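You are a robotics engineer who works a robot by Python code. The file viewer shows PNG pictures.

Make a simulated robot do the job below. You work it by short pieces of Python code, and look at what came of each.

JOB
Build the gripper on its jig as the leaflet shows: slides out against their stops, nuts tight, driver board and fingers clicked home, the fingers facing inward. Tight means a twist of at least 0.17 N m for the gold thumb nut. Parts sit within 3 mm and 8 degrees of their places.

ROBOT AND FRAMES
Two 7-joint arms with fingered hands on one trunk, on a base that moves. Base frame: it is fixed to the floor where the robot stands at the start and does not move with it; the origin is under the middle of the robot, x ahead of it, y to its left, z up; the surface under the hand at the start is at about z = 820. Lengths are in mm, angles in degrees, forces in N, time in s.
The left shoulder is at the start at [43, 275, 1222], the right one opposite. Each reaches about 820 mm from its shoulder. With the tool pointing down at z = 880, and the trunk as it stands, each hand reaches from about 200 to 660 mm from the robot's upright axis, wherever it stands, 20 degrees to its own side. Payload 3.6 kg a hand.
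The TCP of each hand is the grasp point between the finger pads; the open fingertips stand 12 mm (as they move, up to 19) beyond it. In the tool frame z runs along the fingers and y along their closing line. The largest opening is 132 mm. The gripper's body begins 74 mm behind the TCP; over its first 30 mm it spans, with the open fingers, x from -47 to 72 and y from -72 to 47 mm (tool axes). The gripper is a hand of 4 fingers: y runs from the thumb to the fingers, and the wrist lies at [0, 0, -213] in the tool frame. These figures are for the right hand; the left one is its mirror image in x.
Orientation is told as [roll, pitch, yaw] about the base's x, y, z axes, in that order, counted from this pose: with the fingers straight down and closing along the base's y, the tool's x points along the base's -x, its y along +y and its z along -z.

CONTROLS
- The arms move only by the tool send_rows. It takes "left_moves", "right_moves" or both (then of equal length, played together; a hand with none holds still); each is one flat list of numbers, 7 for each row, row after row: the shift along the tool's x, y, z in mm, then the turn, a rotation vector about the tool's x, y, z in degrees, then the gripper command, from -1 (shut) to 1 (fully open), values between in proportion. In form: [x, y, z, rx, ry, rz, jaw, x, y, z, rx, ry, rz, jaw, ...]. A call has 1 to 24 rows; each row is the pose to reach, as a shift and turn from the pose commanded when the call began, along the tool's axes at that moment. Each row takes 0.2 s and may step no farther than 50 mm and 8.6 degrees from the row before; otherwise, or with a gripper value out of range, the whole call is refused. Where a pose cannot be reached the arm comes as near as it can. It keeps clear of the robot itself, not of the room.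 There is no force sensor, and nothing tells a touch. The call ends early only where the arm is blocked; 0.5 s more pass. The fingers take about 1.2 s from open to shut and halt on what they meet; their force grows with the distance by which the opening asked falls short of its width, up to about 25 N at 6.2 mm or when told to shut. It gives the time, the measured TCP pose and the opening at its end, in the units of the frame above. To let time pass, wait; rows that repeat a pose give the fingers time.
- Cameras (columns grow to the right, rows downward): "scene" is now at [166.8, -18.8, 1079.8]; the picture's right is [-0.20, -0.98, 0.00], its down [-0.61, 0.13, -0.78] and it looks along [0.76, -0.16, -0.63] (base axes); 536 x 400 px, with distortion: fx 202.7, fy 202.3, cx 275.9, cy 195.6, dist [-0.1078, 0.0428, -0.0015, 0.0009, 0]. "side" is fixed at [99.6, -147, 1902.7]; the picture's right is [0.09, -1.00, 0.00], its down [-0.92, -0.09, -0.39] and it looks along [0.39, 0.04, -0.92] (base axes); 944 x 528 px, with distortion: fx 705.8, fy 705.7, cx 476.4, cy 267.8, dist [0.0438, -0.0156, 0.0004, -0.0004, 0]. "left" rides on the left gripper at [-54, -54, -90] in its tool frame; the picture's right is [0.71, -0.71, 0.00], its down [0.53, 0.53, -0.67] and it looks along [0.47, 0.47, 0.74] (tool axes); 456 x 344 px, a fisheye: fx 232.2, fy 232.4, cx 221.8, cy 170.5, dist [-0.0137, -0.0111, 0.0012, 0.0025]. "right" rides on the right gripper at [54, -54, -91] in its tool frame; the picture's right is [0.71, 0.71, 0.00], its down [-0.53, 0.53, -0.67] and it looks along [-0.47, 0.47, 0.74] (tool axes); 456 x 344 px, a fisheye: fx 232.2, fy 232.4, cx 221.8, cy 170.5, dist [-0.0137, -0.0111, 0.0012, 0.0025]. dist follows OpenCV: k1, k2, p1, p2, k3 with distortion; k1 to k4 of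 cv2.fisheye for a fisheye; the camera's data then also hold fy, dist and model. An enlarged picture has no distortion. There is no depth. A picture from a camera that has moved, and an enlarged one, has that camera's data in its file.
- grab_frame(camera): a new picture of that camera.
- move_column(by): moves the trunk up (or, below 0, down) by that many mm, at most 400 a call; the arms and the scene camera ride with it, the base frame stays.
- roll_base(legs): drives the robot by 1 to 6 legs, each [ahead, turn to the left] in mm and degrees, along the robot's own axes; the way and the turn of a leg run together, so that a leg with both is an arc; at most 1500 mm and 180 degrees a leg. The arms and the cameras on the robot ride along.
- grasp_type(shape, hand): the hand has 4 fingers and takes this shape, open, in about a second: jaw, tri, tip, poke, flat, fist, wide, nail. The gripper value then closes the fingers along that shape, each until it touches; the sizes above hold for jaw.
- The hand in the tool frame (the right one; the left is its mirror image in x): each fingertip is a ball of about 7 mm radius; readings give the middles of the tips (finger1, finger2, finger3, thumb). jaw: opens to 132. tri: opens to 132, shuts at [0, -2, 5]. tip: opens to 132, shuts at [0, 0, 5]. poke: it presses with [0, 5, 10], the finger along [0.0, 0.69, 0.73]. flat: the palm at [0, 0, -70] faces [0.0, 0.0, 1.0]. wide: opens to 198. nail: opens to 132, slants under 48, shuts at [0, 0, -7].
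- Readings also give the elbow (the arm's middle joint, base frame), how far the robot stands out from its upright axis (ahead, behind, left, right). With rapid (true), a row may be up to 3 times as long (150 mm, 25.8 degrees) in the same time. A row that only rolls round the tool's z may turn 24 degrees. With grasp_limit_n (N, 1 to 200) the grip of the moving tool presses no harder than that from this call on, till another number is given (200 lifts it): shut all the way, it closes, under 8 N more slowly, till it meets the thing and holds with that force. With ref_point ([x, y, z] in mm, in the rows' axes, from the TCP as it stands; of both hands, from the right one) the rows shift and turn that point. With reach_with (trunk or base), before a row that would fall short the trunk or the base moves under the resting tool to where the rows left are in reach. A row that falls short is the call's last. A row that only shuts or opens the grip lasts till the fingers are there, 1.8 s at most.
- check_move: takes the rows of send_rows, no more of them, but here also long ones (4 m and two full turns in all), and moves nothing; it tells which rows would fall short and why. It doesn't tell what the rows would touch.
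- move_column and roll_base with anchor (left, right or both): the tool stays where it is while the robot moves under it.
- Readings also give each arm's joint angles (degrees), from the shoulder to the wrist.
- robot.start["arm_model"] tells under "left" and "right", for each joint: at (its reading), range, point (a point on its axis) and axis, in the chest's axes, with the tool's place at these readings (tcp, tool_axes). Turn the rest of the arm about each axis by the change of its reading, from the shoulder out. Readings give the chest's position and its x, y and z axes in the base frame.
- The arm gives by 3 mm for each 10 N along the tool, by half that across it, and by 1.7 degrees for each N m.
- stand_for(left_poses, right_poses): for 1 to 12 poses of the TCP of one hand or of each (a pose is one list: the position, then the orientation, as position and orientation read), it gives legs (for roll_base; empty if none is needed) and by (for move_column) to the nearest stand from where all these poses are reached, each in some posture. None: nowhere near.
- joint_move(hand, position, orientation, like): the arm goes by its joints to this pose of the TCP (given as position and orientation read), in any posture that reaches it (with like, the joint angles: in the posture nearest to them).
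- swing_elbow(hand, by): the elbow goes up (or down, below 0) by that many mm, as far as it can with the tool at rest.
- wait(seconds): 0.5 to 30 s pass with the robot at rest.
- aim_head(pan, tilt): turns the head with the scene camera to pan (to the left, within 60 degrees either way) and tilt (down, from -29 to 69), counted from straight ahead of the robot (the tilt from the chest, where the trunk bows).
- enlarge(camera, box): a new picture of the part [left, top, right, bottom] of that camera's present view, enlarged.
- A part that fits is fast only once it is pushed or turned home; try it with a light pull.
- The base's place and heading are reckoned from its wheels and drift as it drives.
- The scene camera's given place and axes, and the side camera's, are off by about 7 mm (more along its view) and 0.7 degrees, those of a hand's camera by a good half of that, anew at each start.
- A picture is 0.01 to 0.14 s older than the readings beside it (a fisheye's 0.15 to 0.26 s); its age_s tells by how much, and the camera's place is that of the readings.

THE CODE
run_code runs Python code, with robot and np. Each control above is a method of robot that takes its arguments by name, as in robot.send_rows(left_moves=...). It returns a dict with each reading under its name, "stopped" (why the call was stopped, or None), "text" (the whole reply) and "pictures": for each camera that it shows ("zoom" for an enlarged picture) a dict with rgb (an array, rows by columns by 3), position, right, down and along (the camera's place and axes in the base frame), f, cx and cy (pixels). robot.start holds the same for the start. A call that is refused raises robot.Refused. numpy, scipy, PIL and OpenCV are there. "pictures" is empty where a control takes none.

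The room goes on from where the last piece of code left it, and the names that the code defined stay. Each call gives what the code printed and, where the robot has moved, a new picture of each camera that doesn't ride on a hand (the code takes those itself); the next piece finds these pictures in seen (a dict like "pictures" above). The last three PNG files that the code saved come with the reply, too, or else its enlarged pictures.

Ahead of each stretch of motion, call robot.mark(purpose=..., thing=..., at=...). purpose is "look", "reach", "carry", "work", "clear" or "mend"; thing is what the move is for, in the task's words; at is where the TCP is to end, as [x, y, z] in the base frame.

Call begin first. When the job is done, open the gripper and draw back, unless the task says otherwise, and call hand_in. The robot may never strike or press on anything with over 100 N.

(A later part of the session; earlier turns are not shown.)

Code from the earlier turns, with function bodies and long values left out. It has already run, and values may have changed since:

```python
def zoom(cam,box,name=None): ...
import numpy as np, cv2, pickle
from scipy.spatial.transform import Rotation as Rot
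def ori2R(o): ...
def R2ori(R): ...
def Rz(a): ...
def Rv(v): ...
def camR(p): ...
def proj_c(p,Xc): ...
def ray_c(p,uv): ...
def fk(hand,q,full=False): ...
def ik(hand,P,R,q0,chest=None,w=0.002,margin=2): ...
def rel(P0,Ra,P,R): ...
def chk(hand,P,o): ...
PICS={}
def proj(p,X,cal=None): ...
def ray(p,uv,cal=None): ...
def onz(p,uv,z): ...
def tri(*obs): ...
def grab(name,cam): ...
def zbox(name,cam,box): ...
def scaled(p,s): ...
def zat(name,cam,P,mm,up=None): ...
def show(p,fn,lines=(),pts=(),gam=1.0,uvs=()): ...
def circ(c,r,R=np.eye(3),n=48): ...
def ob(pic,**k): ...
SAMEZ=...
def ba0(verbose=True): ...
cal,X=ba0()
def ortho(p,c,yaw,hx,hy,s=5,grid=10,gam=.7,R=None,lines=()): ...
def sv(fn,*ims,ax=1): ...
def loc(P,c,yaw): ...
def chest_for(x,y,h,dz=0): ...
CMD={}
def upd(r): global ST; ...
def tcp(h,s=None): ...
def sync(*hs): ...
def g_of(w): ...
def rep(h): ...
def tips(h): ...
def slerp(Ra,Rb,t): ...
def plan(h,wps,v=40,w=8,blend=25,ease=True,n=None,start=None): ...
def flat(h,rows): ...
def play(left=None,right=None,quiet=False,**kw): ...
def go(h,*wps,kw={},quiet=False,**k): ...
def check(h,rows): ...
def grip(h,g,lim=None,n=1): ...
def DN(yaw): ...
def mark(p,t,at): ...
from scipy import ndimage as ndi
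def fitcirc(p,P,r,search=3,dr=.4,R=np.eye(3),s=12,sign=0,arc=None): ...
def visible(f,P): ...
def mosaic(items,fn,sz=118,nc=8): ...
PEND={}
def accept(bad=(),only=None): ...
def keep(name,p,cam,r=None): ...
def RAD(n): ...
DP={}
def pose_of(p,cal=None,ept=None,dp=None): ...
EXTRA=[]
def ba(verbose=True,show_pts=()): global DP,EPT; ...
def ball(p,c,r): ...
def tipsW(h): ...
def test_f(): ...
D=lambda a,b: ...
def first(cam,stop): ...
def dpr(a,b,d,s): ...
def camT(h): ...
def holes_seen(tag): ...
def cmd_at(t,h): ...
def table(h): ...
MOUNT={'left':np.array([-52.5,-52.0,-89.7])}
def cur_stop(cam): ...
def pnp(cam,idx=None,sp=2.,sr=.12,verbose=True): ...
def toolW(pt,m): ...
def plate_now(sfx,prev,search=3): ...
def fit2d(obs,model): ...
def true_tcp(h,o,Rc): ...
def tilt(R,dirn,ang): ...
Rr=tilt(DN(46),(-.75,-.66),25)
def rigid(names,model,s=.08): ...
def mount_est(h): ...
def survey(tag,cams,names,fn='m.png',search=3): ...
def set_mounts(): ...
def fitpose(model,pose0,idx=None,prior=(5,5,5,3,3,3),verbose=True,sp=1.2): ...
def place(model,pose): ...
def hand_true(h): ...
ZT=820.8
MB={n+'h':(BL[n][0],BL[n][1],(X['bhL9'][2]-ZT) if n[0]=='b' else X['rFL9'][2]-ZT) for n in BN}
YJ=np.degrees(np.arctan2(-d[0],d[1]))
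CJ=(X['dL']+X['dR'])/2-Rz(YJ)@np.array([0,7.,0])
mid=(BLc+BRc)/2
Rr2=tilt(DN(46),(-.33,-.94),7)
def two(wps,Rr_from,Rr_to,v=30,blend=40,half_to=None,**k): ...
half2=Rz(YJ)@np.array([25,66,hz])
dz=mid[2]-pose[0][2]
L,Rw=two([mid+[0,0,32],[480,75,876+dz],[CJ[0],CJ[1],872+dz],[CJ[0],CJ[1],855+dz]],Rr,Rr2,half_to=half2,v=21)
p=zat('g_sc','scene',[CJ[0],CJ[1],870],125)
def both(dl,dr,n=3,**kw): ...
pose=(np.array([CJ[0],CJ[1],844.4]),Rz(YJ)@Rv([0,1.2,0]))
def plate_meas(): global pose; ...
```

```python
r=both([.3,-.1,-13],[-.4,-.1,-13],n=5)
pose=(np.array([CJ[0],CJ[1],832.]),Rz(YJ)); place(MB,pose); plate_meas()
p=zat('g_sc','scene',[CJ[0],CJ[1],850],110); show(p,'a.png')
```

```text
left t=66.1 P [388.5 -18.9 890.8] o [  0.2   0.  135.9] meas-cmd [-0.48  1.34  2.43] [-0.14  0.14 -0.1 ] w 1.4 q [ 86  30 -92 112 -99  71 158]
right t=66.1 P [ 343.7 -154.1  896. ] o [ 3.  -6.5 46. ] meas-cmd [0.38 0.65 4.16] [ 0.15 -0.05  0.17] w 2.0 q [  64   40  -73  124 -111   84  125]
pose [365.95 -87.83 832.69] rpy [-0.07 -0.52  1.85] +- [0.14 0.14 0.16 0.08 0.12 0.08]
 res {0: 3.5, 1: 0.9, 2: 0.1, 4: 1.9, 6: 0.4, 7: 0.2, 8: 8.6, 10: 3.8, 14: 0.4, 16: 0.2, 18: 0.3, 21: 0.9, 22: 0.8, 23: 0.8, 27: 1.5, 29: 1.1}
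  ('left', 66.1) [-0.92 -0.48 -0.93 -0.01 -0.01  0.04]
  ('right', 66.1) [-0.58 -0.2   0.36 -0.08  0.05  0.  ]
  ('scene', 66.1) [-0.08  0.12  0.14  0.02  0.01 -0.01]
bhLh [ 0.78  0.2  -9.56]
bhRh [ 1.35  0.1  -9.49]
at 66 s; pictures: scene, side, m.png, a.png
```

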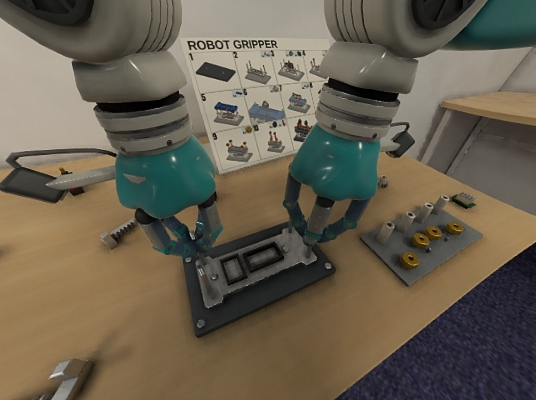

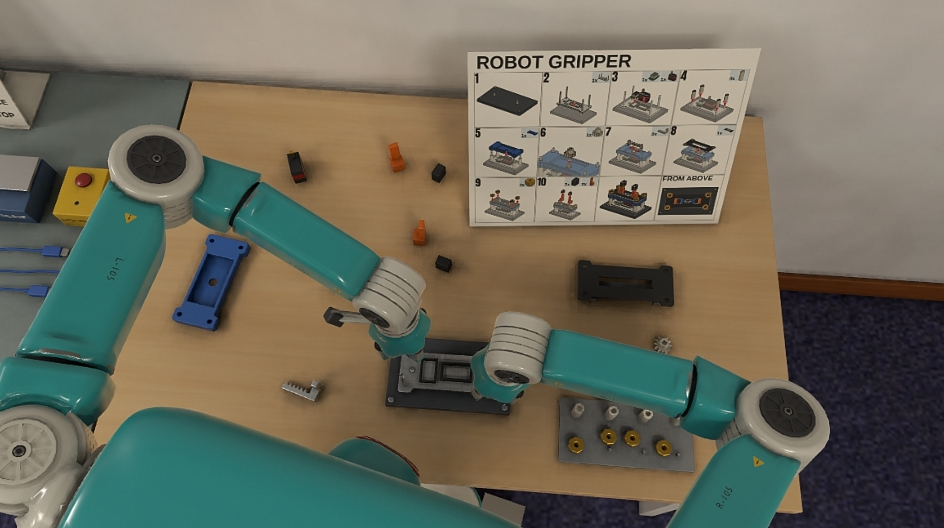

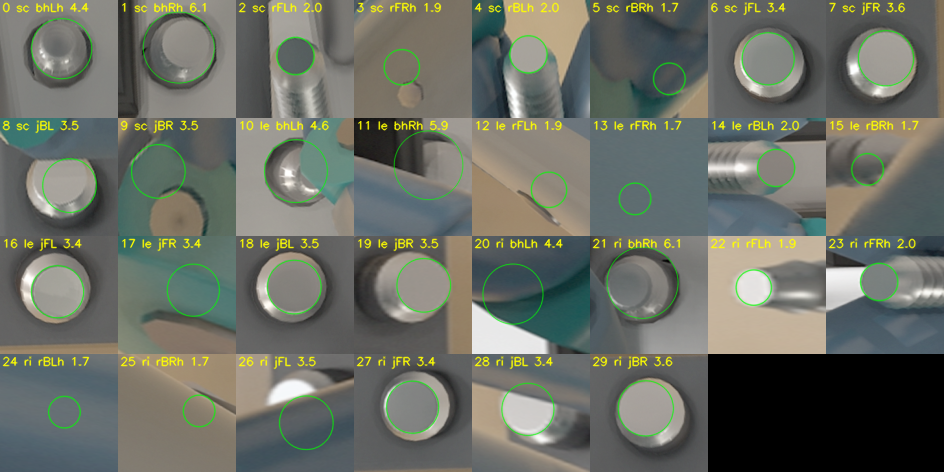

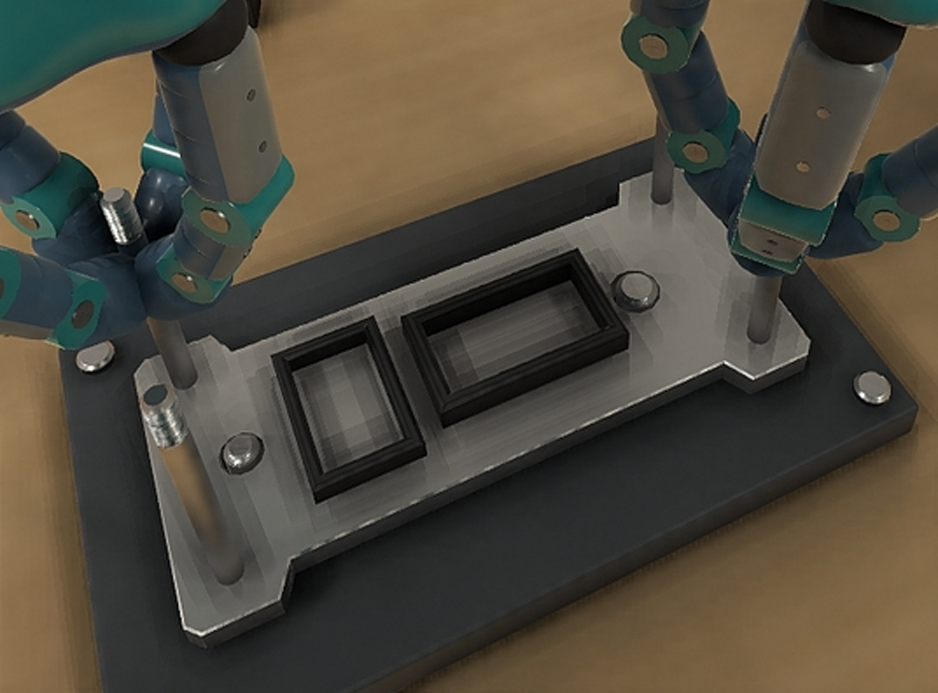

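```python
a=zat('sc_bd','scene',[326,-522,830],42); b=zat('si_bd','side',[326,-522,830],70); 
show(a,'a.png',gam=.6); show(b,'b.png',gam=.6)
c=zat('si_sv2','side',[700,215,850],70); d=zat('sc_sv2','scene',[700,215,848],55,up=1.3); sv('c.png',show(c,None,gam=.6)[:,250:700],show(d,None,gam=.6)[:,100:594])
```

```text
at 66 s; pictures: a.png, b.png, c.png
```

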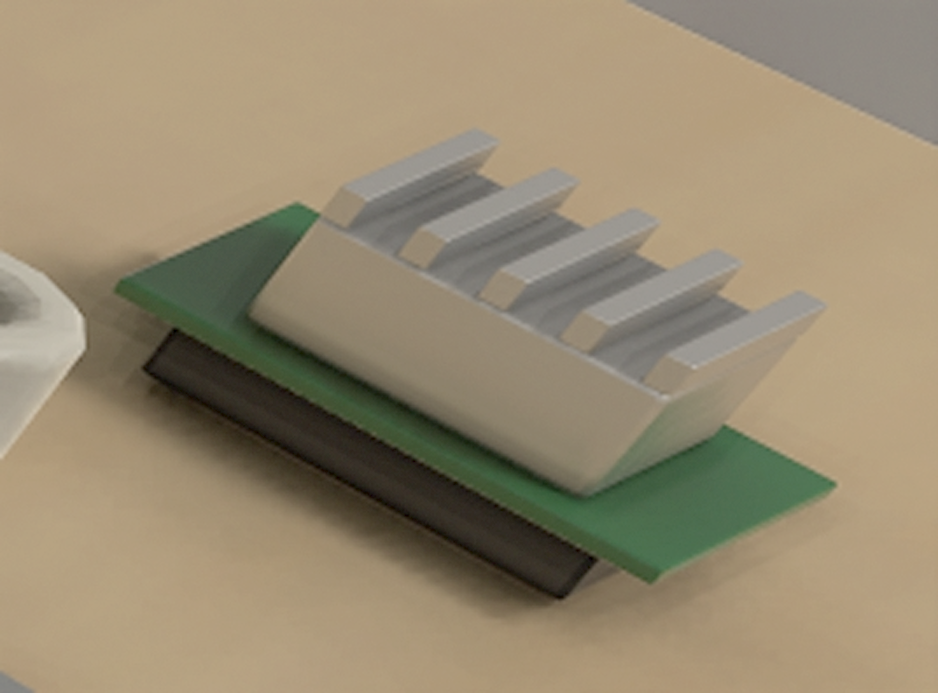

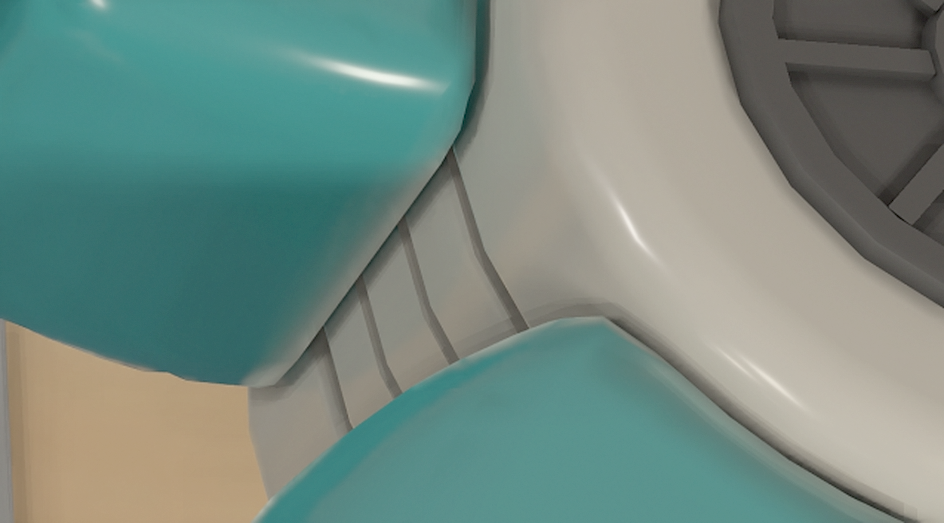

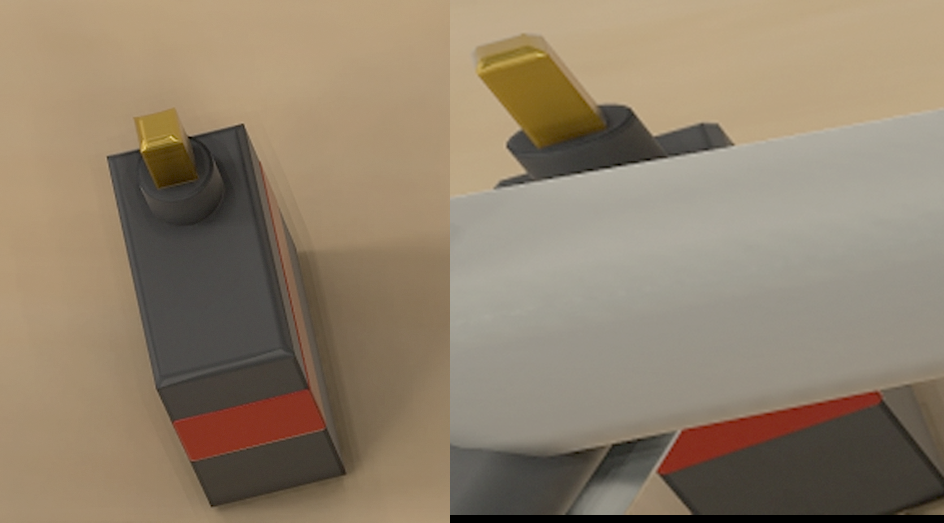

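```python
CMD['right']=(CMD['right'][0]+[0,0,3.2],CMD['right'][1]); CMD['left']=(CMD['left'][0]+[0,.2,.9],CMD['left'][1])
T={}
for n,o in dict(pBL=[(115,287),(787,199)],pBR=[(297,203),(861,205)],pFR=[(836,484),(868,323)],pFL=[(656,572),(792,316)],hBL=[(340,187),(810,213)],hBR=[(478,129),(867,219)],hFR=[(825,303),(872,292)],hFL=[(688,372),(814,288)],hbFL=[(587,498),(801,294)]).items():
    T[n],e=tri(('sc_bd',o[0]),('si_tray',o[1])); print(n,T[n],e)
print(onz(PICS['sc_bd'],[(143,371),(562,599)],ZT))
lib10=r'''
from scipy.optimize import minimize
from scipy.spatial import ConvexHull
def prism(poly,z0,z1): return dict(poly=np.array(poly,float),z=(z0,z1))
def box(x0,x1,y0,y1,z0,z1): return prism([(x0,y0),(x1,y0),(x1,y1),(x0,y1)],z0,z1)
def cbox(sx,sy,z0,z1,cx=0,cy=0): return box(cx-sx/2,cx+sx/2,cy-sy/2,cy+sy/2,z0,z1)
def ngon(r,n,z0,z1,cx=0,cy=0,a0=0,vert=False):
    a=np.radians(a0)+np.arange(n)*2*np.pi/n; d=prism(np.c_[cx+r*np.cos(a),cy+r*np.sin(a)],z0,z1); d['smooth']=not vert; return d
def wire(pts,z,closed=True):
    p=np.c_[np.array(pts,float),np.full(len(pts),z)]; return dict(wire=np.r_[p,p[:1]] if closed else p)
def _planes(b):
    if 'eq' not in b:
        P=b['poly']; V=np.r_[np.c_[P,np.full(len(P),b['z'][0])],np.c_[P,np.full(len(P),b['z'][1])]]
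        b['eq']=np.unique(ConvexHull(V).equations.round(6),axis=0)
    return b['eq']
def hidden(model,pts,o,eps=.15):
    H=np.zeros(len(pts),bool); d=o-pts
    for b in model:
        if 'poly' not in b: continue
        E=_planes(b); a=pts@E[:,:3].T+E[:,3]+eps; m=d@E[:,:3].T
        with np.errstate(divide='ignore',invalid='ignore'): t=-a/m
        lo=np.where(m<-1e-12,t,-np.inf).max(1).clip(0); hi=np.where(m>1e-12,t,np.inf).min(1).clip(max=1)
        H|=(lo<hi)&~((np.abs(m)<=1e-12)&(a>0)).any(1)
    return H
def samples(model,o,step=.8):
    """visible edge samples (points, tangents) in the part's frame, seen from o (part frame)"""
    S=[]
    for b in model:
        if b.get('ghost'): continue
        if 'wire' in b: segs=list(zip(b['wire'],b['wire'][1:]))
        else:
            P=b['poly']; n=len(P); z0,z1=b['z']; segs=[]
            for i in range(n):
                a,c=P[i],P[(i+1)%n]
                if not b.get('nobot'): segs.append((np.r_[a,z0],np.r_[c,z0]))
                if not b.get('notop'): segs.append((np.r_[a,z1],np.r_[c,z1]))
                pr=P[i-1]; cr=lambda u,v:u[0]*v[1]-u[1]*v[0]
                sil=cr(a-pr,o[:2]-a)*cr(c-a,o[:2]-a)<0
                if sil or not b.get('smooth'): segs.append((np.r_[a,z0],np.r_[a,z1]))
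        for a,c in segs:
            L=np.linalg.norm(c-a); k=max(1,int(L/step)); S+=[np.r_[a+(c-a)*(j+.5)/k,(c-a)/L] for j in range(k)]
    S=np.array(S); ok=~hidden(model,S[:,:3],o); return S[ok,:3],S[ok,3:]
def finger_mask(im):
    hsv=cv2.cvtColor(cv2.GaussianBlur(im,(0,0),1.5),cv2.COLOR_RGB2HSV)
    m=((hsv[...,0]>72)&(hsv[...,0]<112)&(hsv[...,1]>45)&(hsv[...,2]>18)).astype(np.uint8)
    return cv2.dilate(cv2.morphologyEx(m,cv2.MORPH_OPEN,np.ones((5,5),np.uint8)),np.ones((7,7),np.uint8))>0
def fitedges(pics,model,pose0,dofs=(0,1,5),rng=2.,nstart=8,scales=(.6,.3,.14),mask=True,prior=None,step=.8,verbose=True,others=()):
    pics=[PICS[p] if isinstance(p,str) else p for p in pics]; t0,R_=pose0; dofs=list(dofs); V=[]
    for p in pics:
        o,Rc=pose_of(p); pts,tg=samples(model,R_.T@(o-t0),step); W=pts@R_.T+t0; ok=np.ones(len(W),bool)
        for m,(t,R) in others: ok&=~hidden(m,(W-t)@R,R.T@(o-t))
        uv=proj(p,W); H,Wd=p['rgb'].shape[:2]; ok&=(uv[:,0]>4)&(uv[:,0]<Wd-5)&(uv[:,1]>4)&(uv[:,1]<H-5)
        if mask:
            fm=finger_mask(p['rgb']); ok&=~fm[uv[:,1].clip(0,H-1).astype(int),uv[:,0].clip(0,Wd-1).astype(int)]
        if ok.sum()<5: continue
        pts,tg,uv,W=pts[ok],tg[ok],uv[ok],W[ok]; d=proj(p,W+.1*tg@R_.T)-uv; d/=np.linalg.norm(d,axis=1)[:,None]+1e-12
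        ppm=p['f']/np.median((W-o)@Rc[:,2]); im=(255*(p['rgb']/255.)**.6).astype(np.float32); G={}
        for sg in scales:
            s=max(sg*ppm,.9); f=cv2.GaussianBlur(im,(0,0),s); G[sg]=(cv2.Sobel(f,cv2.CV_32F,1,0,ksize=3)*s/8,cv2.Sobel(f,cv2.CV_32F,0,1,ksize=3)*s/8)
        V.append((p,o,Rc,pts,d,G))
    rad=np.sqrt(np.mean([(v[3]**2).sum(1).mean() for v in V])); k=np.array([1,1,1,57.3/rad,57.3/rad,57.3/rad])
    def full(x): f=np.zeros(6); f[dofs]=x; return f*k
    def ps(x): f=full(x); return t0+f[:3],Rv(f[3:])@R_
    def sc(x,sg,each=False):
        t,R=ps(x); E=[]
        for p,o,Rc,pts,d,G in V:
            uv=proj_c(p,(pts@R.T+t-o)@Rc); co=[uv[:,1],uv[:,0]]
            gx=np.stack([ndi.map_coordinates(G[sg][0][...,c],co,order=1) for c in range(3)],1); gy=np.stack([ndi.map_coordinates(G[sg][1][...,c],co,order=1) for c in range(3)],1)
            n=np.linalg.norm(-gx*d[:,1:]+gy*d[:,:1],axis=1); tt=np.linalg.norm(gx*d[:,:1]+gy*d[:,1:],axis=1)
            E.append(np.sqrt(np.maximum(n-tt,0)+.3))
        if each: return [e.mean().round(2) for e in E],[len(e) for e in E]
        v=-np.mean([e.mean() for e in E])
        if prior is not None: v+=.004*((full(x)/np.array(prior))**2).sum()
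        return v
    rs=np.random.RandomState(0); n=len(dofs)
    C=[np.zeros(n)]+list(rs.uniform(-rng,rng,(60*nstart,n))); C=sorted(C,key=lambda x:sc(x,scales[0]))[:nstart]+[np.zeros(n)]
    for i,sg in enumerate(scales):
        O=[minimize(sc,x,args=(sg,),method='Nelder-Mead',options=dict(initial_simplex=np.r_[[x],x+np.eye(n)*sg],xatol=.02,fatol=1e-4,maxfev=120*n)) for x in C]
        O.sort(key=lambda s:s.fun); C=[s.x for s in O[:max(1,len(O)//2)]]
    t,R=ps(C[0])
    if verbose: print('edgefit',t,'rpy',Rot.from_matrix(R).as_euler('xyz',degrees=True),'moved',full(C[0]),*sc(C[0],scales[-1],True))
    return t,R
def overlay(p,items,gam=.7,size=None,step=.5):
    p=PICS[p] if isinstance(p,str) else p
    if size: p=scaled(p,size/p['rgb'].shape[0])
    im=show(p,None,gam=gam); o,_=pose_of(p); cols=[(0,255,0),(255,0,255),(0,255,255)]
    for i,(m,(t,R)) in enumerate(items):
        pts,_=samples(m,R.T@(o-t),step); W=pts@R.T+t; ok=np.ones(len(W),bool)
        for j,(m2,(t2,R2)) in enumerate(items):
            if j!=i: ok&=~hidden(m2,(W-t2)@R2,R2.T@(o-t2))
        for u in proj(p,W[ok]): cv2.circle(im,(int(np.clip(u[0],-9e3,9e3)*16),int(np.clip(u[1],-9e3,9e3)*16)),11,cols[i%3],-1,cv2.LINE_AA,4)
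    return im
def yaw_of(R): return np.degrees(np.arctan2(R[1,0],R[0,0]))
'''
open('lib10.py','w').write(lib10); exec(lib10)
```

```text
pBL [ 343.79 -511.18  825.97] [0.05 0.05]
pBR [ 344.03 -534.95  826.83] [0.08 0.08]
pFR [ 306.15 -535.49  826.66] [0.11 0.11]
pFL [ 305.91 -511.07  826.81] [0.12 0.12]
hBL [ 336.66 -513.49  840.55] [0.01 0.01]
hBR [ 336.64 -531.73  840.54] [0.06 0.06]
hFR [ 313.33 -532.32  840.3 ] [0.01 0.01]
hFL [ 312.88 -513.98  840.02] [0.08 0.08]
hbFL [ 312.79 -513.93  827.81] [0.16 0.16]
[[ 338.93 -511.43  820.8 ]
 [ 309.41 -512.14  820.8 ]]
at 66 s; pictures: none, as the robot has not moved
```

```python
M_BOARD=[cbox(30,17.5,0,6),cbox(38,24,6,7.5),cbox(24,18,7.5,18.5)]+[cbox(2,18,18.5,21.2,cx=c) for c in (-10.8,-5.4,0,5.4,10.8)]
pb=fitedges(['sc_bd','si_tray'],M_BOARD,(np.array([325,-523.1,819.3]),Rz(0.)),dofs=(0,1,2,5),rng=1.5)
M_SERVO=[cbox(40,20,0,34),ngon(6,16,34,40.5,cx=10),cbox(6,6,40.5,52,cx=10)]
ps=fitedges(['si_sv2','sc_sv','l_base','r_base'],M_SERVO,(np.array([698,213.5,821.]),Rz(21.5)),dofs=(0,1,2,5),rng=3)
a=overlay('sc_bd',[(M_BOARD,pb)],size=480); b=overlay(scaled(PICS['si_tray'],3),[(M_BOARD,pb)])[540:1020,2300:2680]; sv('a.png',a,b)
sv('b.png',overlay('si_sv2',[(M_SERVO,ps)],gam=.6)[:,250:700],overlay('sc_sv',[(M_SERVO,ps)],gam=.6)[:,100:594])
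```

```text
edgefit [ 324.88 -523.01  819.36] rpy [0.   0.   0.76] moved [-0.12  0.09  0.06  0.    0.    0.76] [np.float64(2.64), np.float64(3.64)] [832, 775]
edgefit [698.12 216.67 820.51] rpy [ 0.    0.   21.78] moved [ 0.12  3.17 -0.49  0.    0.    0.28] [np.float64(3.41), np.float64(3.4), np.float64(3.31), np.float64(3.3)] [492, 486, 473, 473]
at 66 s; pictures: a.png, b.png
```

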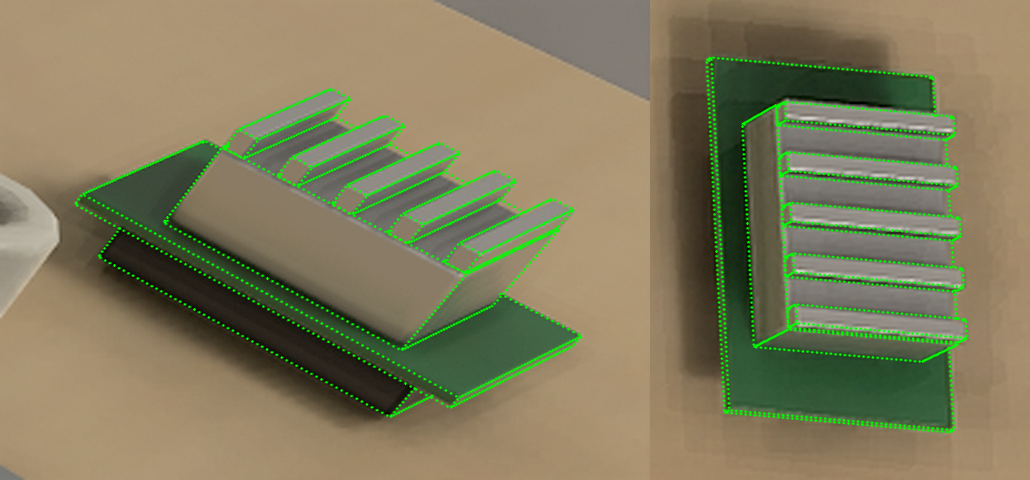

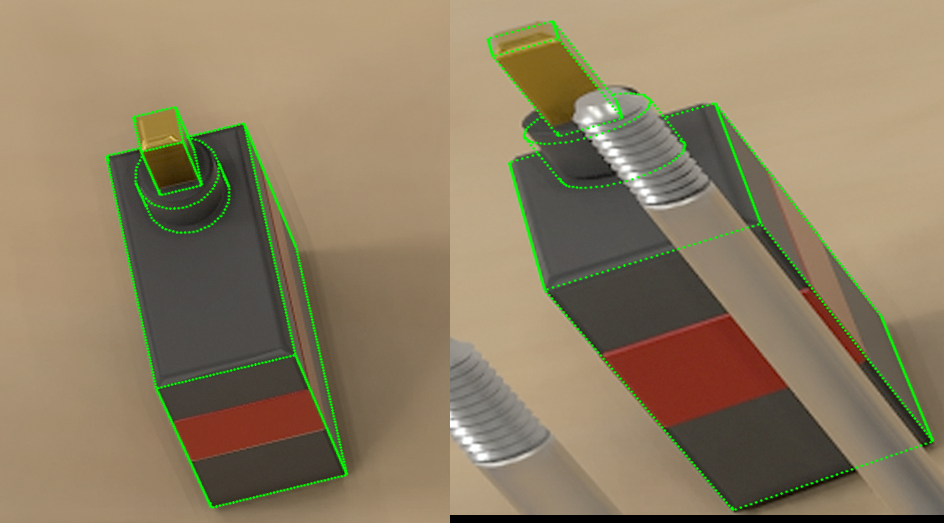

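```python
M_SERVO=[cbox(40,20,0,34),ngon(5.5,16,34,40.5,cx=10.3),cbox(5.6,5.6,40.5,52,cx=10.2)]
mark('clear','base plate',CMD['left'][0]+[0,0,45])
r=play(left=[(CMD['left'][0],CMD['left'][1],g_of(24))],right=[(CMD['right'][0],CMD['right'][1],g_of(24))],quiet=True)
mark('reach','driver board',[pb[0][0],pb[0][1],839])
yb=yaw_of(pb[1]); ys=yaw_of(ps[1])
rr=plan('right',[(CMD['right'][0]+[0,-3,52],None,g_of(28)),([pb[0][0],pb[0][1],930],DN(90+yb),g_of(40)),([pb[0][0],pb[0][1],868],None,None)],v=42,blend=22)
rl=plan('left',[(CMD['left'][0]+[0,0,55],None,g_of(28)),([ps[0][0]-10,ps[0][1],945],DN(ys),g_of(54)),([ps[0][0],ps[0][1],897],None,None)],v=42,w=8.4,blend=22)
print(len(rl),len(rr))
r=play(left=rl,right=rr)
a=zat('r_bd','right',pb[0]+[0,0,10],38); b=zat('l_sv','left',ps[0]+[0,0,25],48)
sv('a.png',overlay(b,[(M_SERVO,ps)],size=470),overlay(a,[(M_BOARD,pb)],size=470))
```

```text
17 13
left t=71.2 P [698.6 217.6 897.1] o [ 0.2  0.1 21.6] meas-cmd [0.48 0.93 0.1 ] [ 0.15  0.17 -0.18] w 53.0 q [ 76  48 -84  55 -83  74 -34]
right t=71.2 P [ 325.8 -522.1  866.5] o [-0.2  0.  90.6] meas-cmd [ 0.92  0.91 -1.5 ] [ 0.   -0.2  -0.16] w 38.3 q [ 48  86 -69 107 -96  65  20]
at 71 s; pictures: scene, side, a.png
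```

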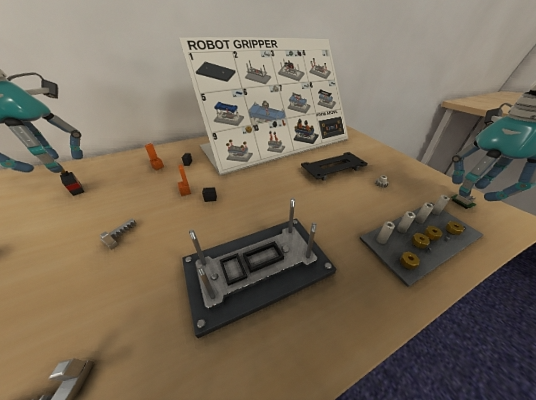

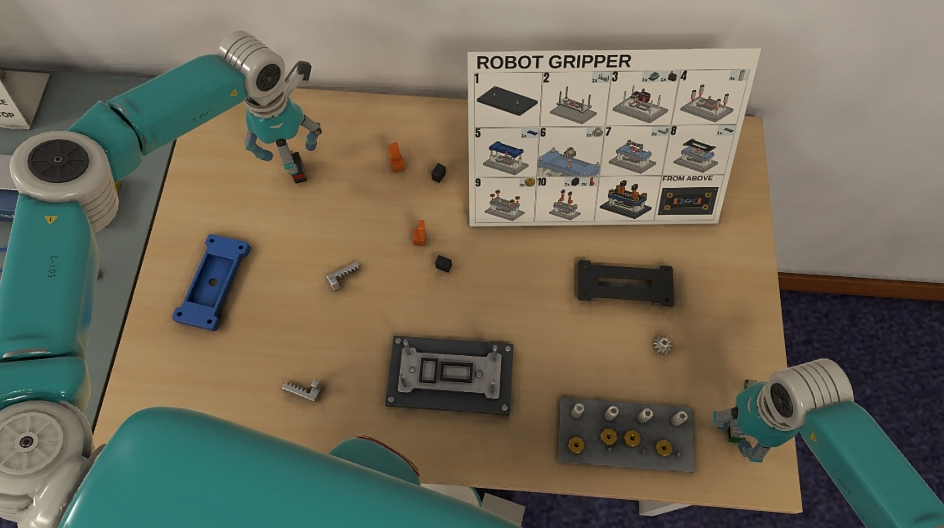

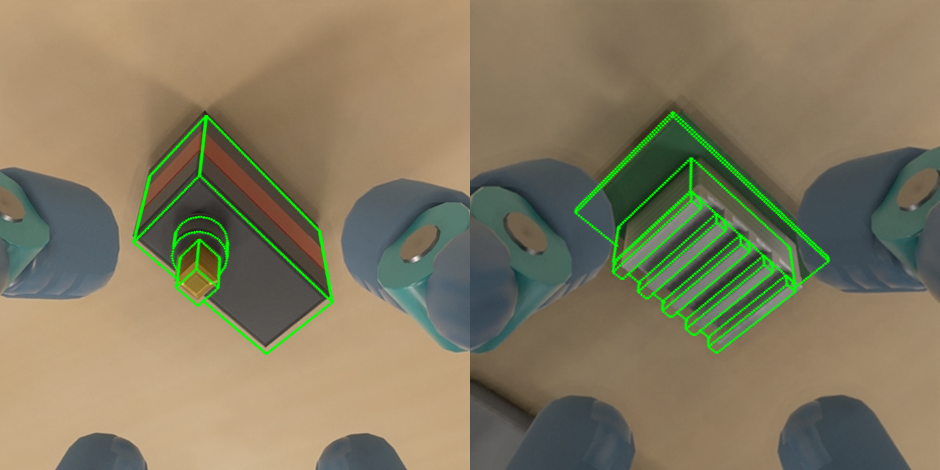

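```python
lib11=r'''
def cam_from_cmd(h):
    """set this stop's hand-camera pose to what the commanded pose gives (position); keep the read attitude"""
    f=grab('_',h); k=f['stop']; DP.pop(k,None); o,R=pose_of(f)
    DP[k]=np.r_[CMD[h][0]+CMD[h][1]@MOUNT[h]-o,0,0,0]
def look_rel(h,model,pose,mm=40,cz=12,dofs=(0,1,2,5),rng=2.5,fn='a.png',mask=True,prior=(4,4,1.5,1,1,4),others=()):
    cam_from_cmd(h); p=zat('rel_'+h,h,pose[0]+[0,0,cz],mm)
    q=fitedges([p],model,pose,dofs=dofs,rng=rng,prior=prior,mask=mask,others=others)
    im=overlay(p,[(model,q)],size=470)
    if fn: sv(fn,im)
    return q,im
'''
open('lib11.py','w').write(lib11); exec(lib11)
qb,a=look_rel('right',M_BOARD,pb,38,10,fn=None); qs,b=look_rel('left',M_SERVO,ps,48,25,fn=None); sv('a.png',b,a)
RN={'rFLj':(-25,66),'rFRj':(-25,-66),'rBLj':(25,66),'rBRj':(25,-66)}
for n,v in RN.items(): X[n]=np.array([CJ[0],CJ[1],905.5])+Rz(YJ)@np.array([v[0],v[1],0])
survey('s',['scene','side'],list(RN)+['dL','dR','jFL','jFR','jBL','jBR'],search=2,fn='m.png')
```

```text
edgefit [ 325.3  -523.18  820.61] rpy [0.   0.   0.62] moved [ 0.42 -0.18  1.26  0.    0.   -0.14] [np.float64(2.72)] [688]
edgefit [697.84 216.8  819.85] rpy [ 0.    0.   22.17] moved [-0.28  0.13 -0.66  0.    0.    0.39] [np.float64(3.53)] [481]
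at 71 s; pictures: a.png, m.png
```

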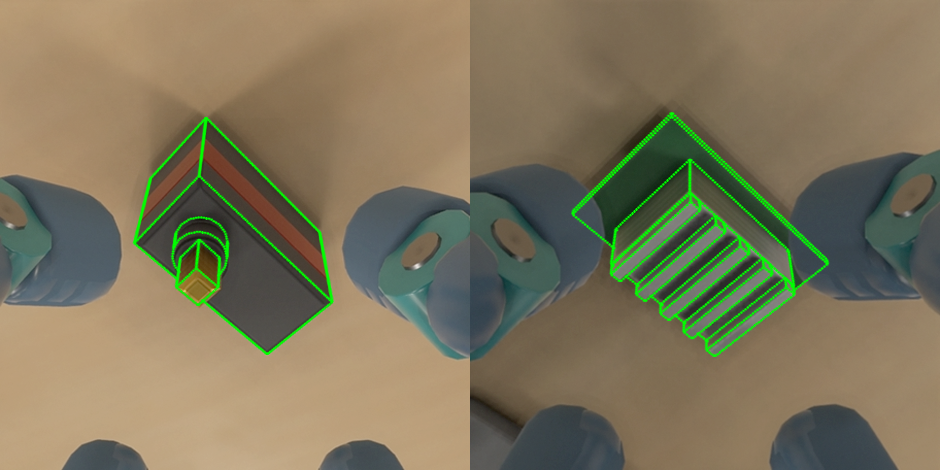

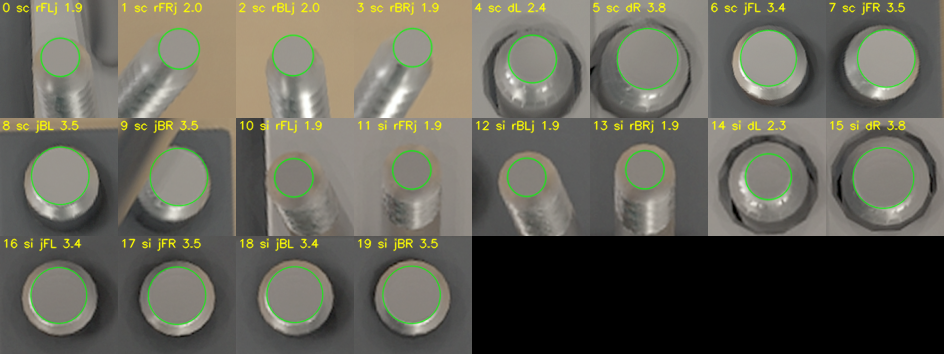

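```python
accept(bad=[9]); SAMEZ.append(list(RN)); EXTRA.append(rigid({n:n for n in RN},RN,.1))
old={n:X[n].copy() for n in ('dL','dR','jFL','sp1','b1')}
ba(verbose=False); print({n:X[n]-old[n] for n in old})
pp=fit2d({n:X[n] for n in RN},RN); ZR=X['rFLj'][2]; print(ZR,X['jFL'][2],X['dL'],X['dR'])
ZP=ZR-73.3; YP=pp[2]; CP=np.array([pp[0],pp[1],ZP]); PP=(CP,Rz(YP)); print(CP)
a=zat('sc_pl','scene',CP+Rz(YP)@[0,8,8],62); b=zat('si_pl','side',CP+Rz(YP)@[0,8,8],80)
sv('a.png',ortho(b,CP+Rz(YP)@[0,6,12.2],YP,24,46,s=10,grid=5,gam=.5),ortho(a,CP+Rz(YP)@[0,6,12.2],YP,24,46,s=10,grid=5,gam=.5),ax=0)
```

```text
{'dL': array([-0.01, -0.01, -0.04]), 'dR': array([-0.03,  0.04, -0.05]), 'jFL': array([-0.03, -0.  , -0.02]), 'sp1': array([-0.01, -0.05, -0.05]), 'b1': array([ 0.02,  0.04, -0.03])}
fit [365.06 -87.78   1.87] {'rFLj': np.float64(0.02), 'rFRj': np.float64(0.02), 'rBLj': np.float64(0.02), 'rBRj': np.float64(0.01)}
905.949532781372 833.9095501345755 [363.3  -30.07 842.14] [ 365.99 -131.87  842.19]
[365.06 -87.78 832.65]
at 71 s; pictures: a.png
```

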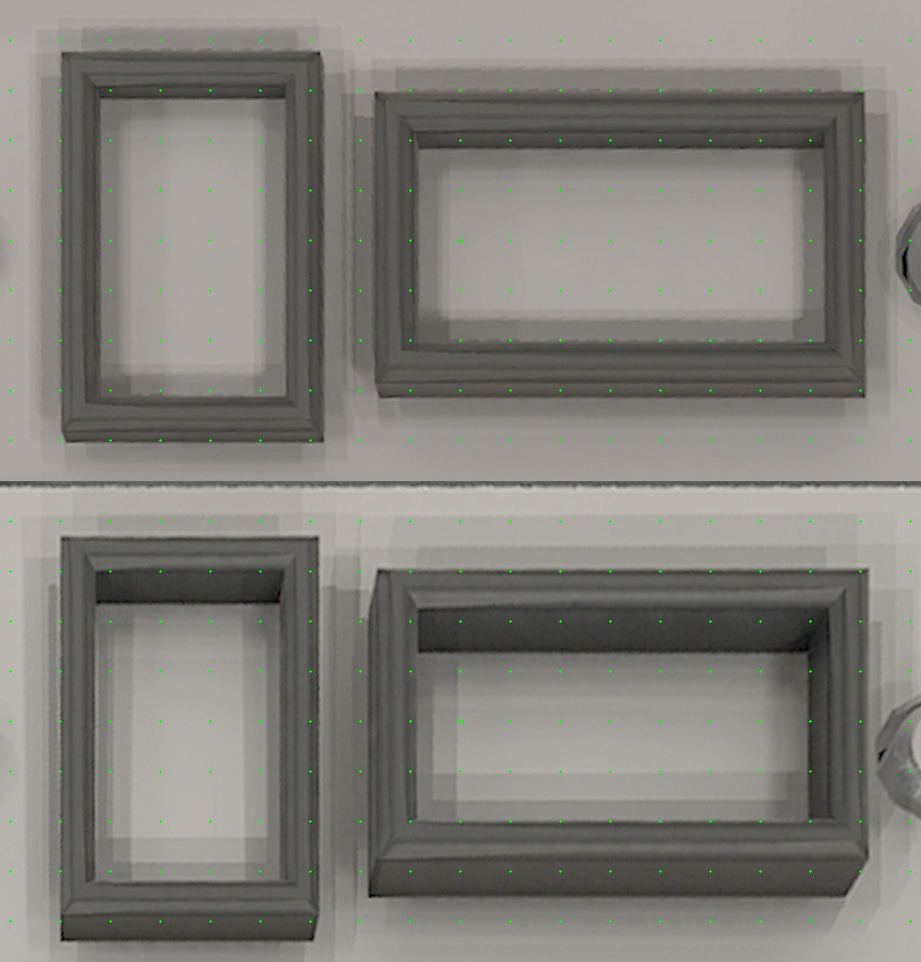

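```python
def frame_model(cy,ox,oy,ix,iy,z1,ch=1.3):
    rect=lambda a,b:[(-a,cy-b),(a,cy-b),(a,cy+b),(-a,cy+b)]
    return [box(-ox,-ix,cy-oy,cy+oy,6.2,z1),box(ix,ox,cy-oy,cy+oy,6.2,z1),box(-ix,ix,cy-oy,cy-iy,6.2,z1),box(-ix,ix,cy+iy,cy+oy,6.2,z1)]
M_PLATE=frame_model(32.8,19.3,13.0,15.4,9.3,11.2)+frame_model(-10.05,14.5,24.45,10.4,20.4,12.2)+[ngon(3,12,6.2,71,cx=a,cy=b) for a,b in RN.values()]
mark('reach','driver board',[325.3,-523.2,840])
rr=plan('right',[([qb[0][0],qb[0][1],840.2],DN(90.7),g_of(34))],n=4); rl=plan('left',[([qs[0][0],qs[0][1],853.2],DN(22.0),g_of(50))],n=5)
r=play(left=rl,right=rr,quiet=True)
r=play(left=[(*CMD['left'],-1)]*3,right=[(*CMD['right'],-1)]*3,grasp_limit_n=15)
print(tips('left'),tips('right'))
qb2,a=look_rel('right',M_BOARD,qb,32,10,fn=None,dofs=(0,1,2,3,4,5),rng=1.2,prior=(2,2,2,2,2,3)); qs2,b=look_rel('left',M_SERVO,qs,42,25,fn=None,dofs=(0,1,2,3,4,5),rng=1.2,prior=(2,2,2,2,2,3)); sv('a.png',b,a)
```

```text
left t=75.7 P [698.2 216.5 852.2] o [ 0.2  0.  21.8] meas-cmd [ 0.36 -0.3  -1.  ] [ 0.19  0.07 -0.2 ] w 23.0 q [ 72  44 -85  51 -84  71 -36]
right t=75.7 P [ 325.9 -521.9  839.2] o [-0.1  0.  90.6] meas-cmd [ 0.6   1.28 -1.  ] [ 0.  -0.1 -0.1] w 22.0 q [ 46  83 -70 104 -98  63  20]
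[[-24.1   0.4   5.2]
 [ -0.1  14.4   5.1]
 [ 23.4  -0.2   4.1]
 [ -0.5 -12.7   5.2]] [[ 16.1  -0.6   5. ]
 [ -0.4  21.3   5.8]
 [-14.7   0.2   5. ]
 [ -0.5 -17.1   5.9]]
edgefit [ 321.47 -522.58  819.99] rpy [-2.9   1.7   2.63] moved [-3.84  0.6  -0.63 -2.94  1.62  2.05] [np.float64(2.11)] [598]
edgefit [698.12 219.13 823.06] rpy [-0.16 -0.81 21.72] moved [ 0.27  2.33  3.21  0.16 -0.81 -0.46] [np.float64(3.02)] [348]
at 76 s; pictures: scene, side, a.png
```

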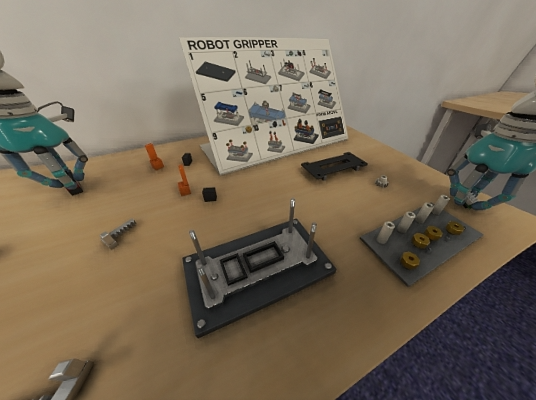

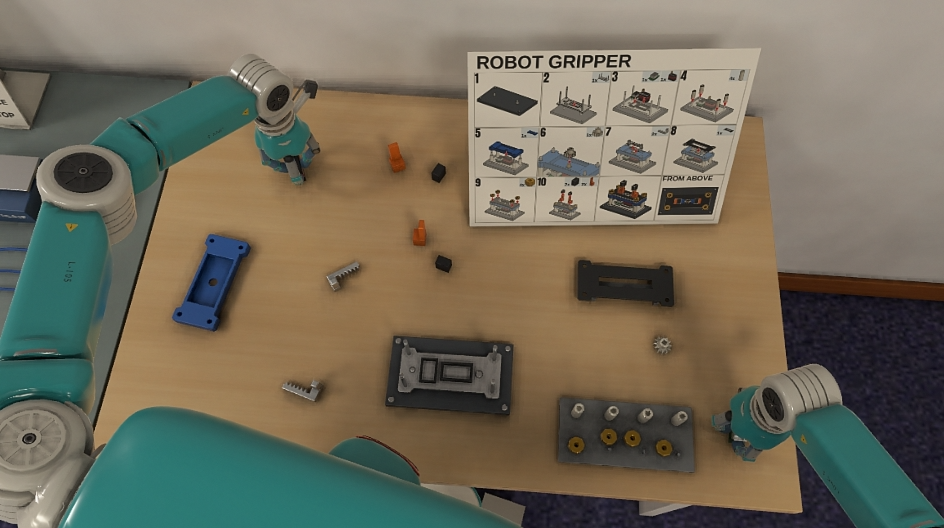

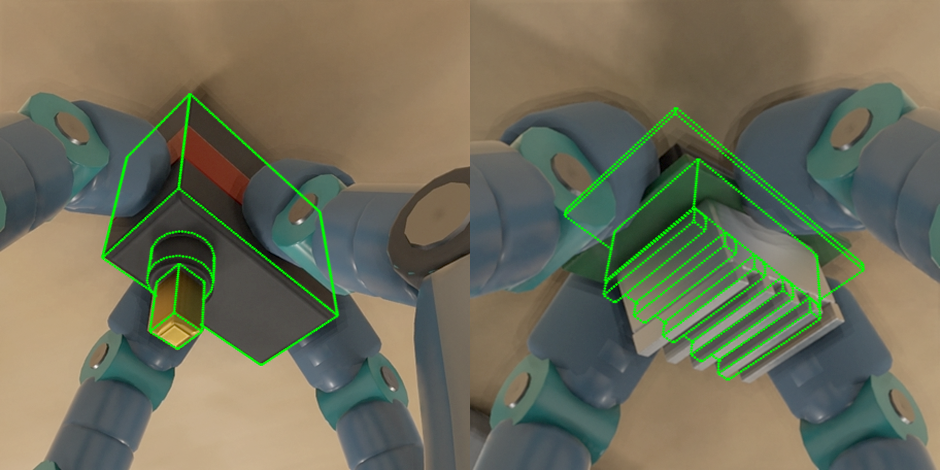

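```python
a=zat('sc_bd2','scene',[325,-523,835],45,up=1.2); b=zat('r_bd2','right',[322,-522,830],30,up=1.2)
sv('a.png',show(a,None,gam=.6),show(b,None,gam=.6))
c=zat('sc_sv3','scene',[698,217,845],60,up=1.3); sv('b.png',overlay(c,[(M_SERVO,ps)],gam=.6))
```

```text
at 76 s; pictures: a.png, b.png
```

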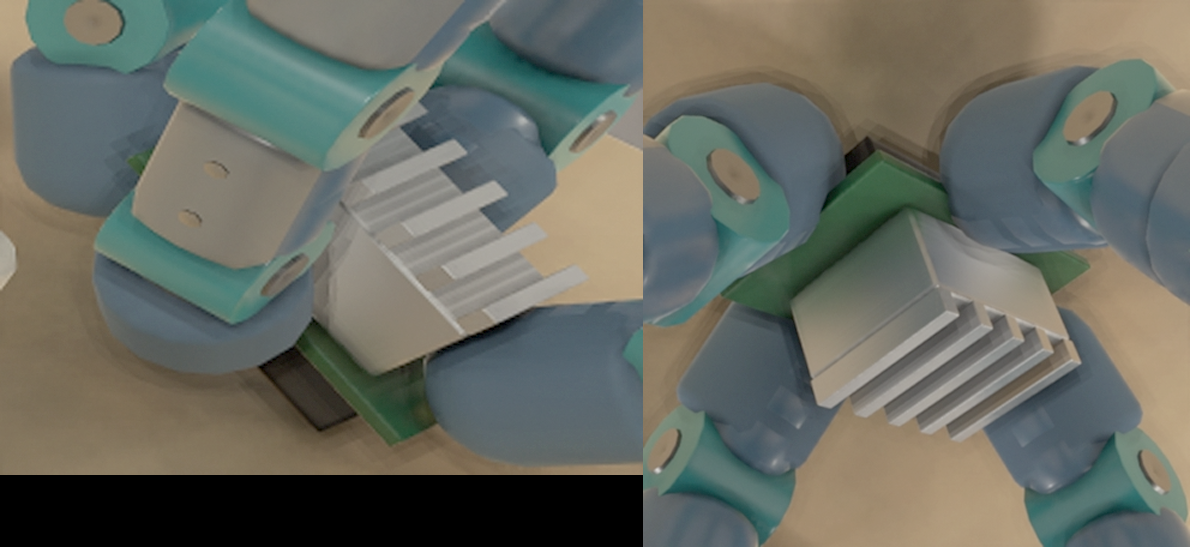

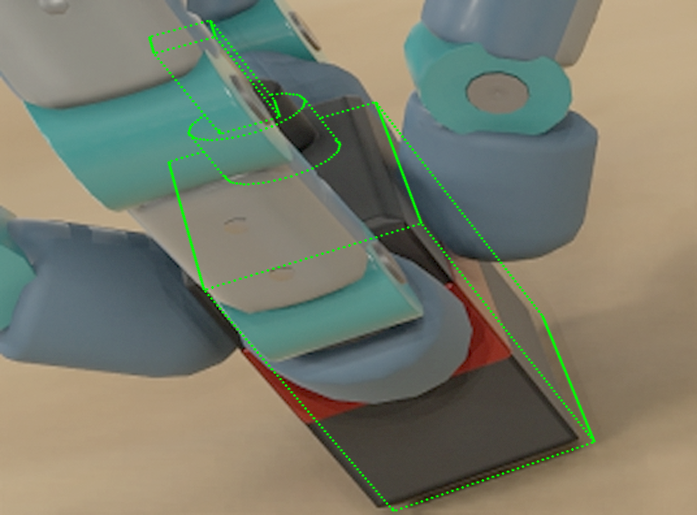

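```python
mark('mend','driver board',[325,-523,842.7])
P,R=CMD['right']
r=play(right=[(P,R,g_of(36)),(P+[0,0,1.5],R,g_of(44)),(P+[0,0,3],R,g_of(44))])
print(tips('right'))
qb3,a=look_rel('right',M_BOARD,(qb[0]+[-1,0,0],qb[1]),36,10,fn=None,rng=4,prior=(6,6,1.5,1,1,8))
c=zat('sc_bd2','scene',[325,-523,832],45,up=1.2); q=fitedges([c],M_BOARD,(np.r_[qb3[0][:2],pb[0][2]],qb3[1]),rng=2.5)
sv('a.png',a,overlay(c,[(M_BOARD,q)]))
```

```text
right t=77.5 P [ 326.6 -523.   841.8] o [-0.1  0.  90.6] meas-cmd [ 1.3   0.18 -1.4 ] [ 0.  -0.1 -0.1] w 43.8 q [ 46  83 -70 104 -98  63  20]
[[ 27.9  -0.1   5.5]
 [ -0.3  28.3   4.9]
 [-28.6  -0.1   4.8]
 [ -0.6 -28.4   5.2]]
edgefit [ 327.61 -523.07  821.15] rpy [0.  0.  0.3] moved [ 3.31  0.11  0.54  0.    0.   -0.32] [np.float64(2.79)] [739]
edgefit [ 327.35 -523.63  819.36] rpy [0.   0.   0.58] moved [-0.26 -0.56  0.    0.    0.    0.28] [np.float64(2.07)] [679]
at 78 s; pictures: scene, side, a.png
```

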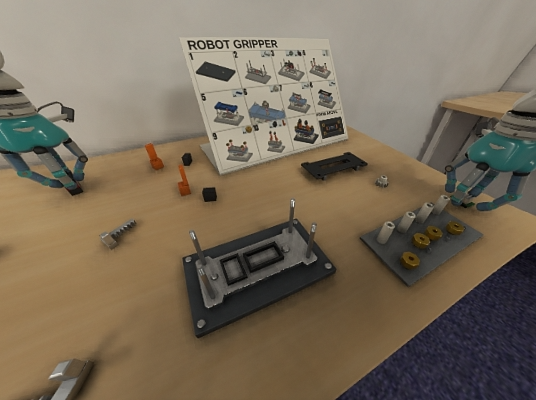

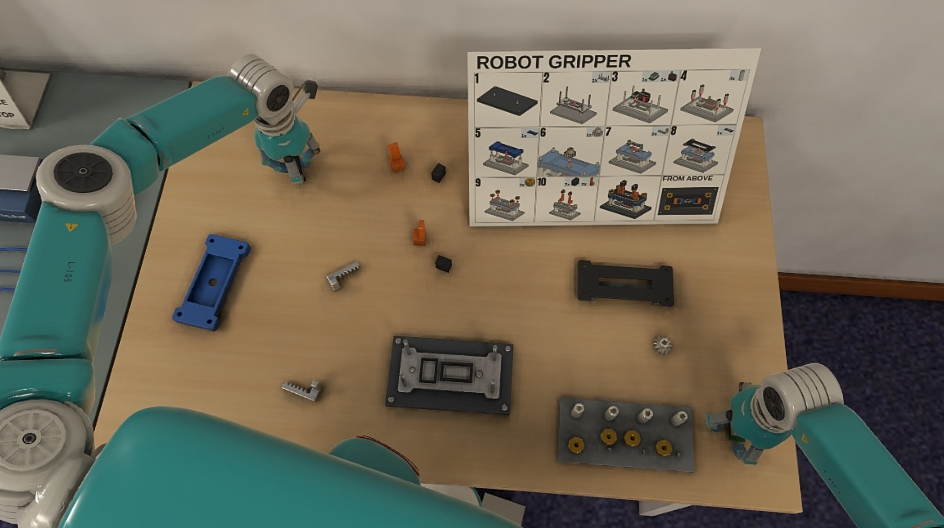

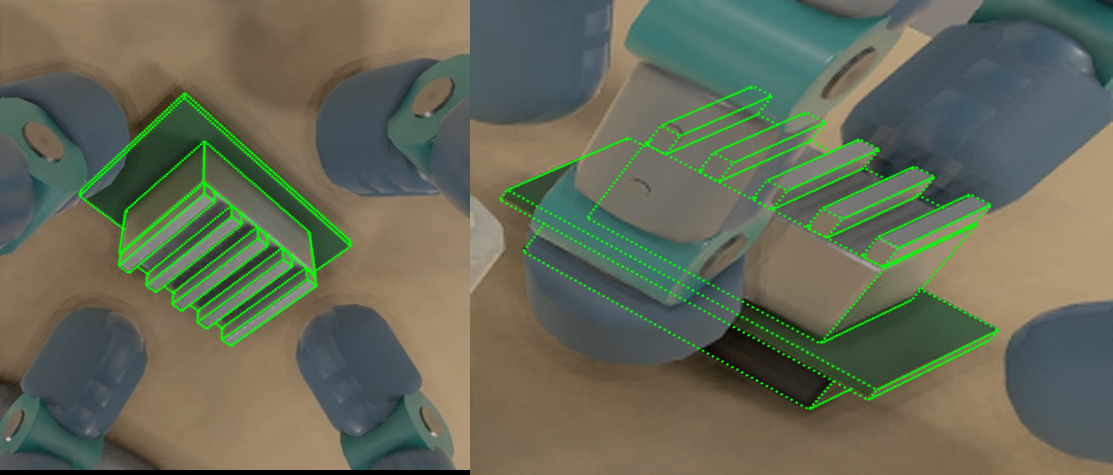

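```python
P=np.array([327.6,-523.1,842.7]); R=DN(90.4)
r=play(right=[(P,R,g_of(34))],quiet=True)
r=play(right=[(P,R,-1)]*2,grasp_limit_n=10); print(tips('right'))
qb4,a=look_rel('right',M_BOARD,qb3,32,10,fn='a.png',dofs=(0,1,2,3,4,5),rng=1.5,prior=(3,3,2,4,4,4))
```

```text
right t=79.5 P [ 328.5 -521.6  841.1] o [-0.1  0.  90.6] meas-cmd [ 0.9  1.5 -1.6] [ 0.  -0.1  0.2] w 19.4 q [ 46  83 -70 104 -98  64  20]
[[ 15.5  -0.1   5.6]
 [ -0.5  16.7   6. ]
 [-12.2  -0.4   5.5]
 [ -0.6 -17.5   4.9]]
edgefit [ 330.82 -524.75  824.95] rpy [ 3.3  -3.18 -0.44] moved [ 3.22 -1.68  3.8   3.29 -3.18 -0.65] [np.float64(3.35)] [533]
at 79 s; pictures: scene, side, a.png
```

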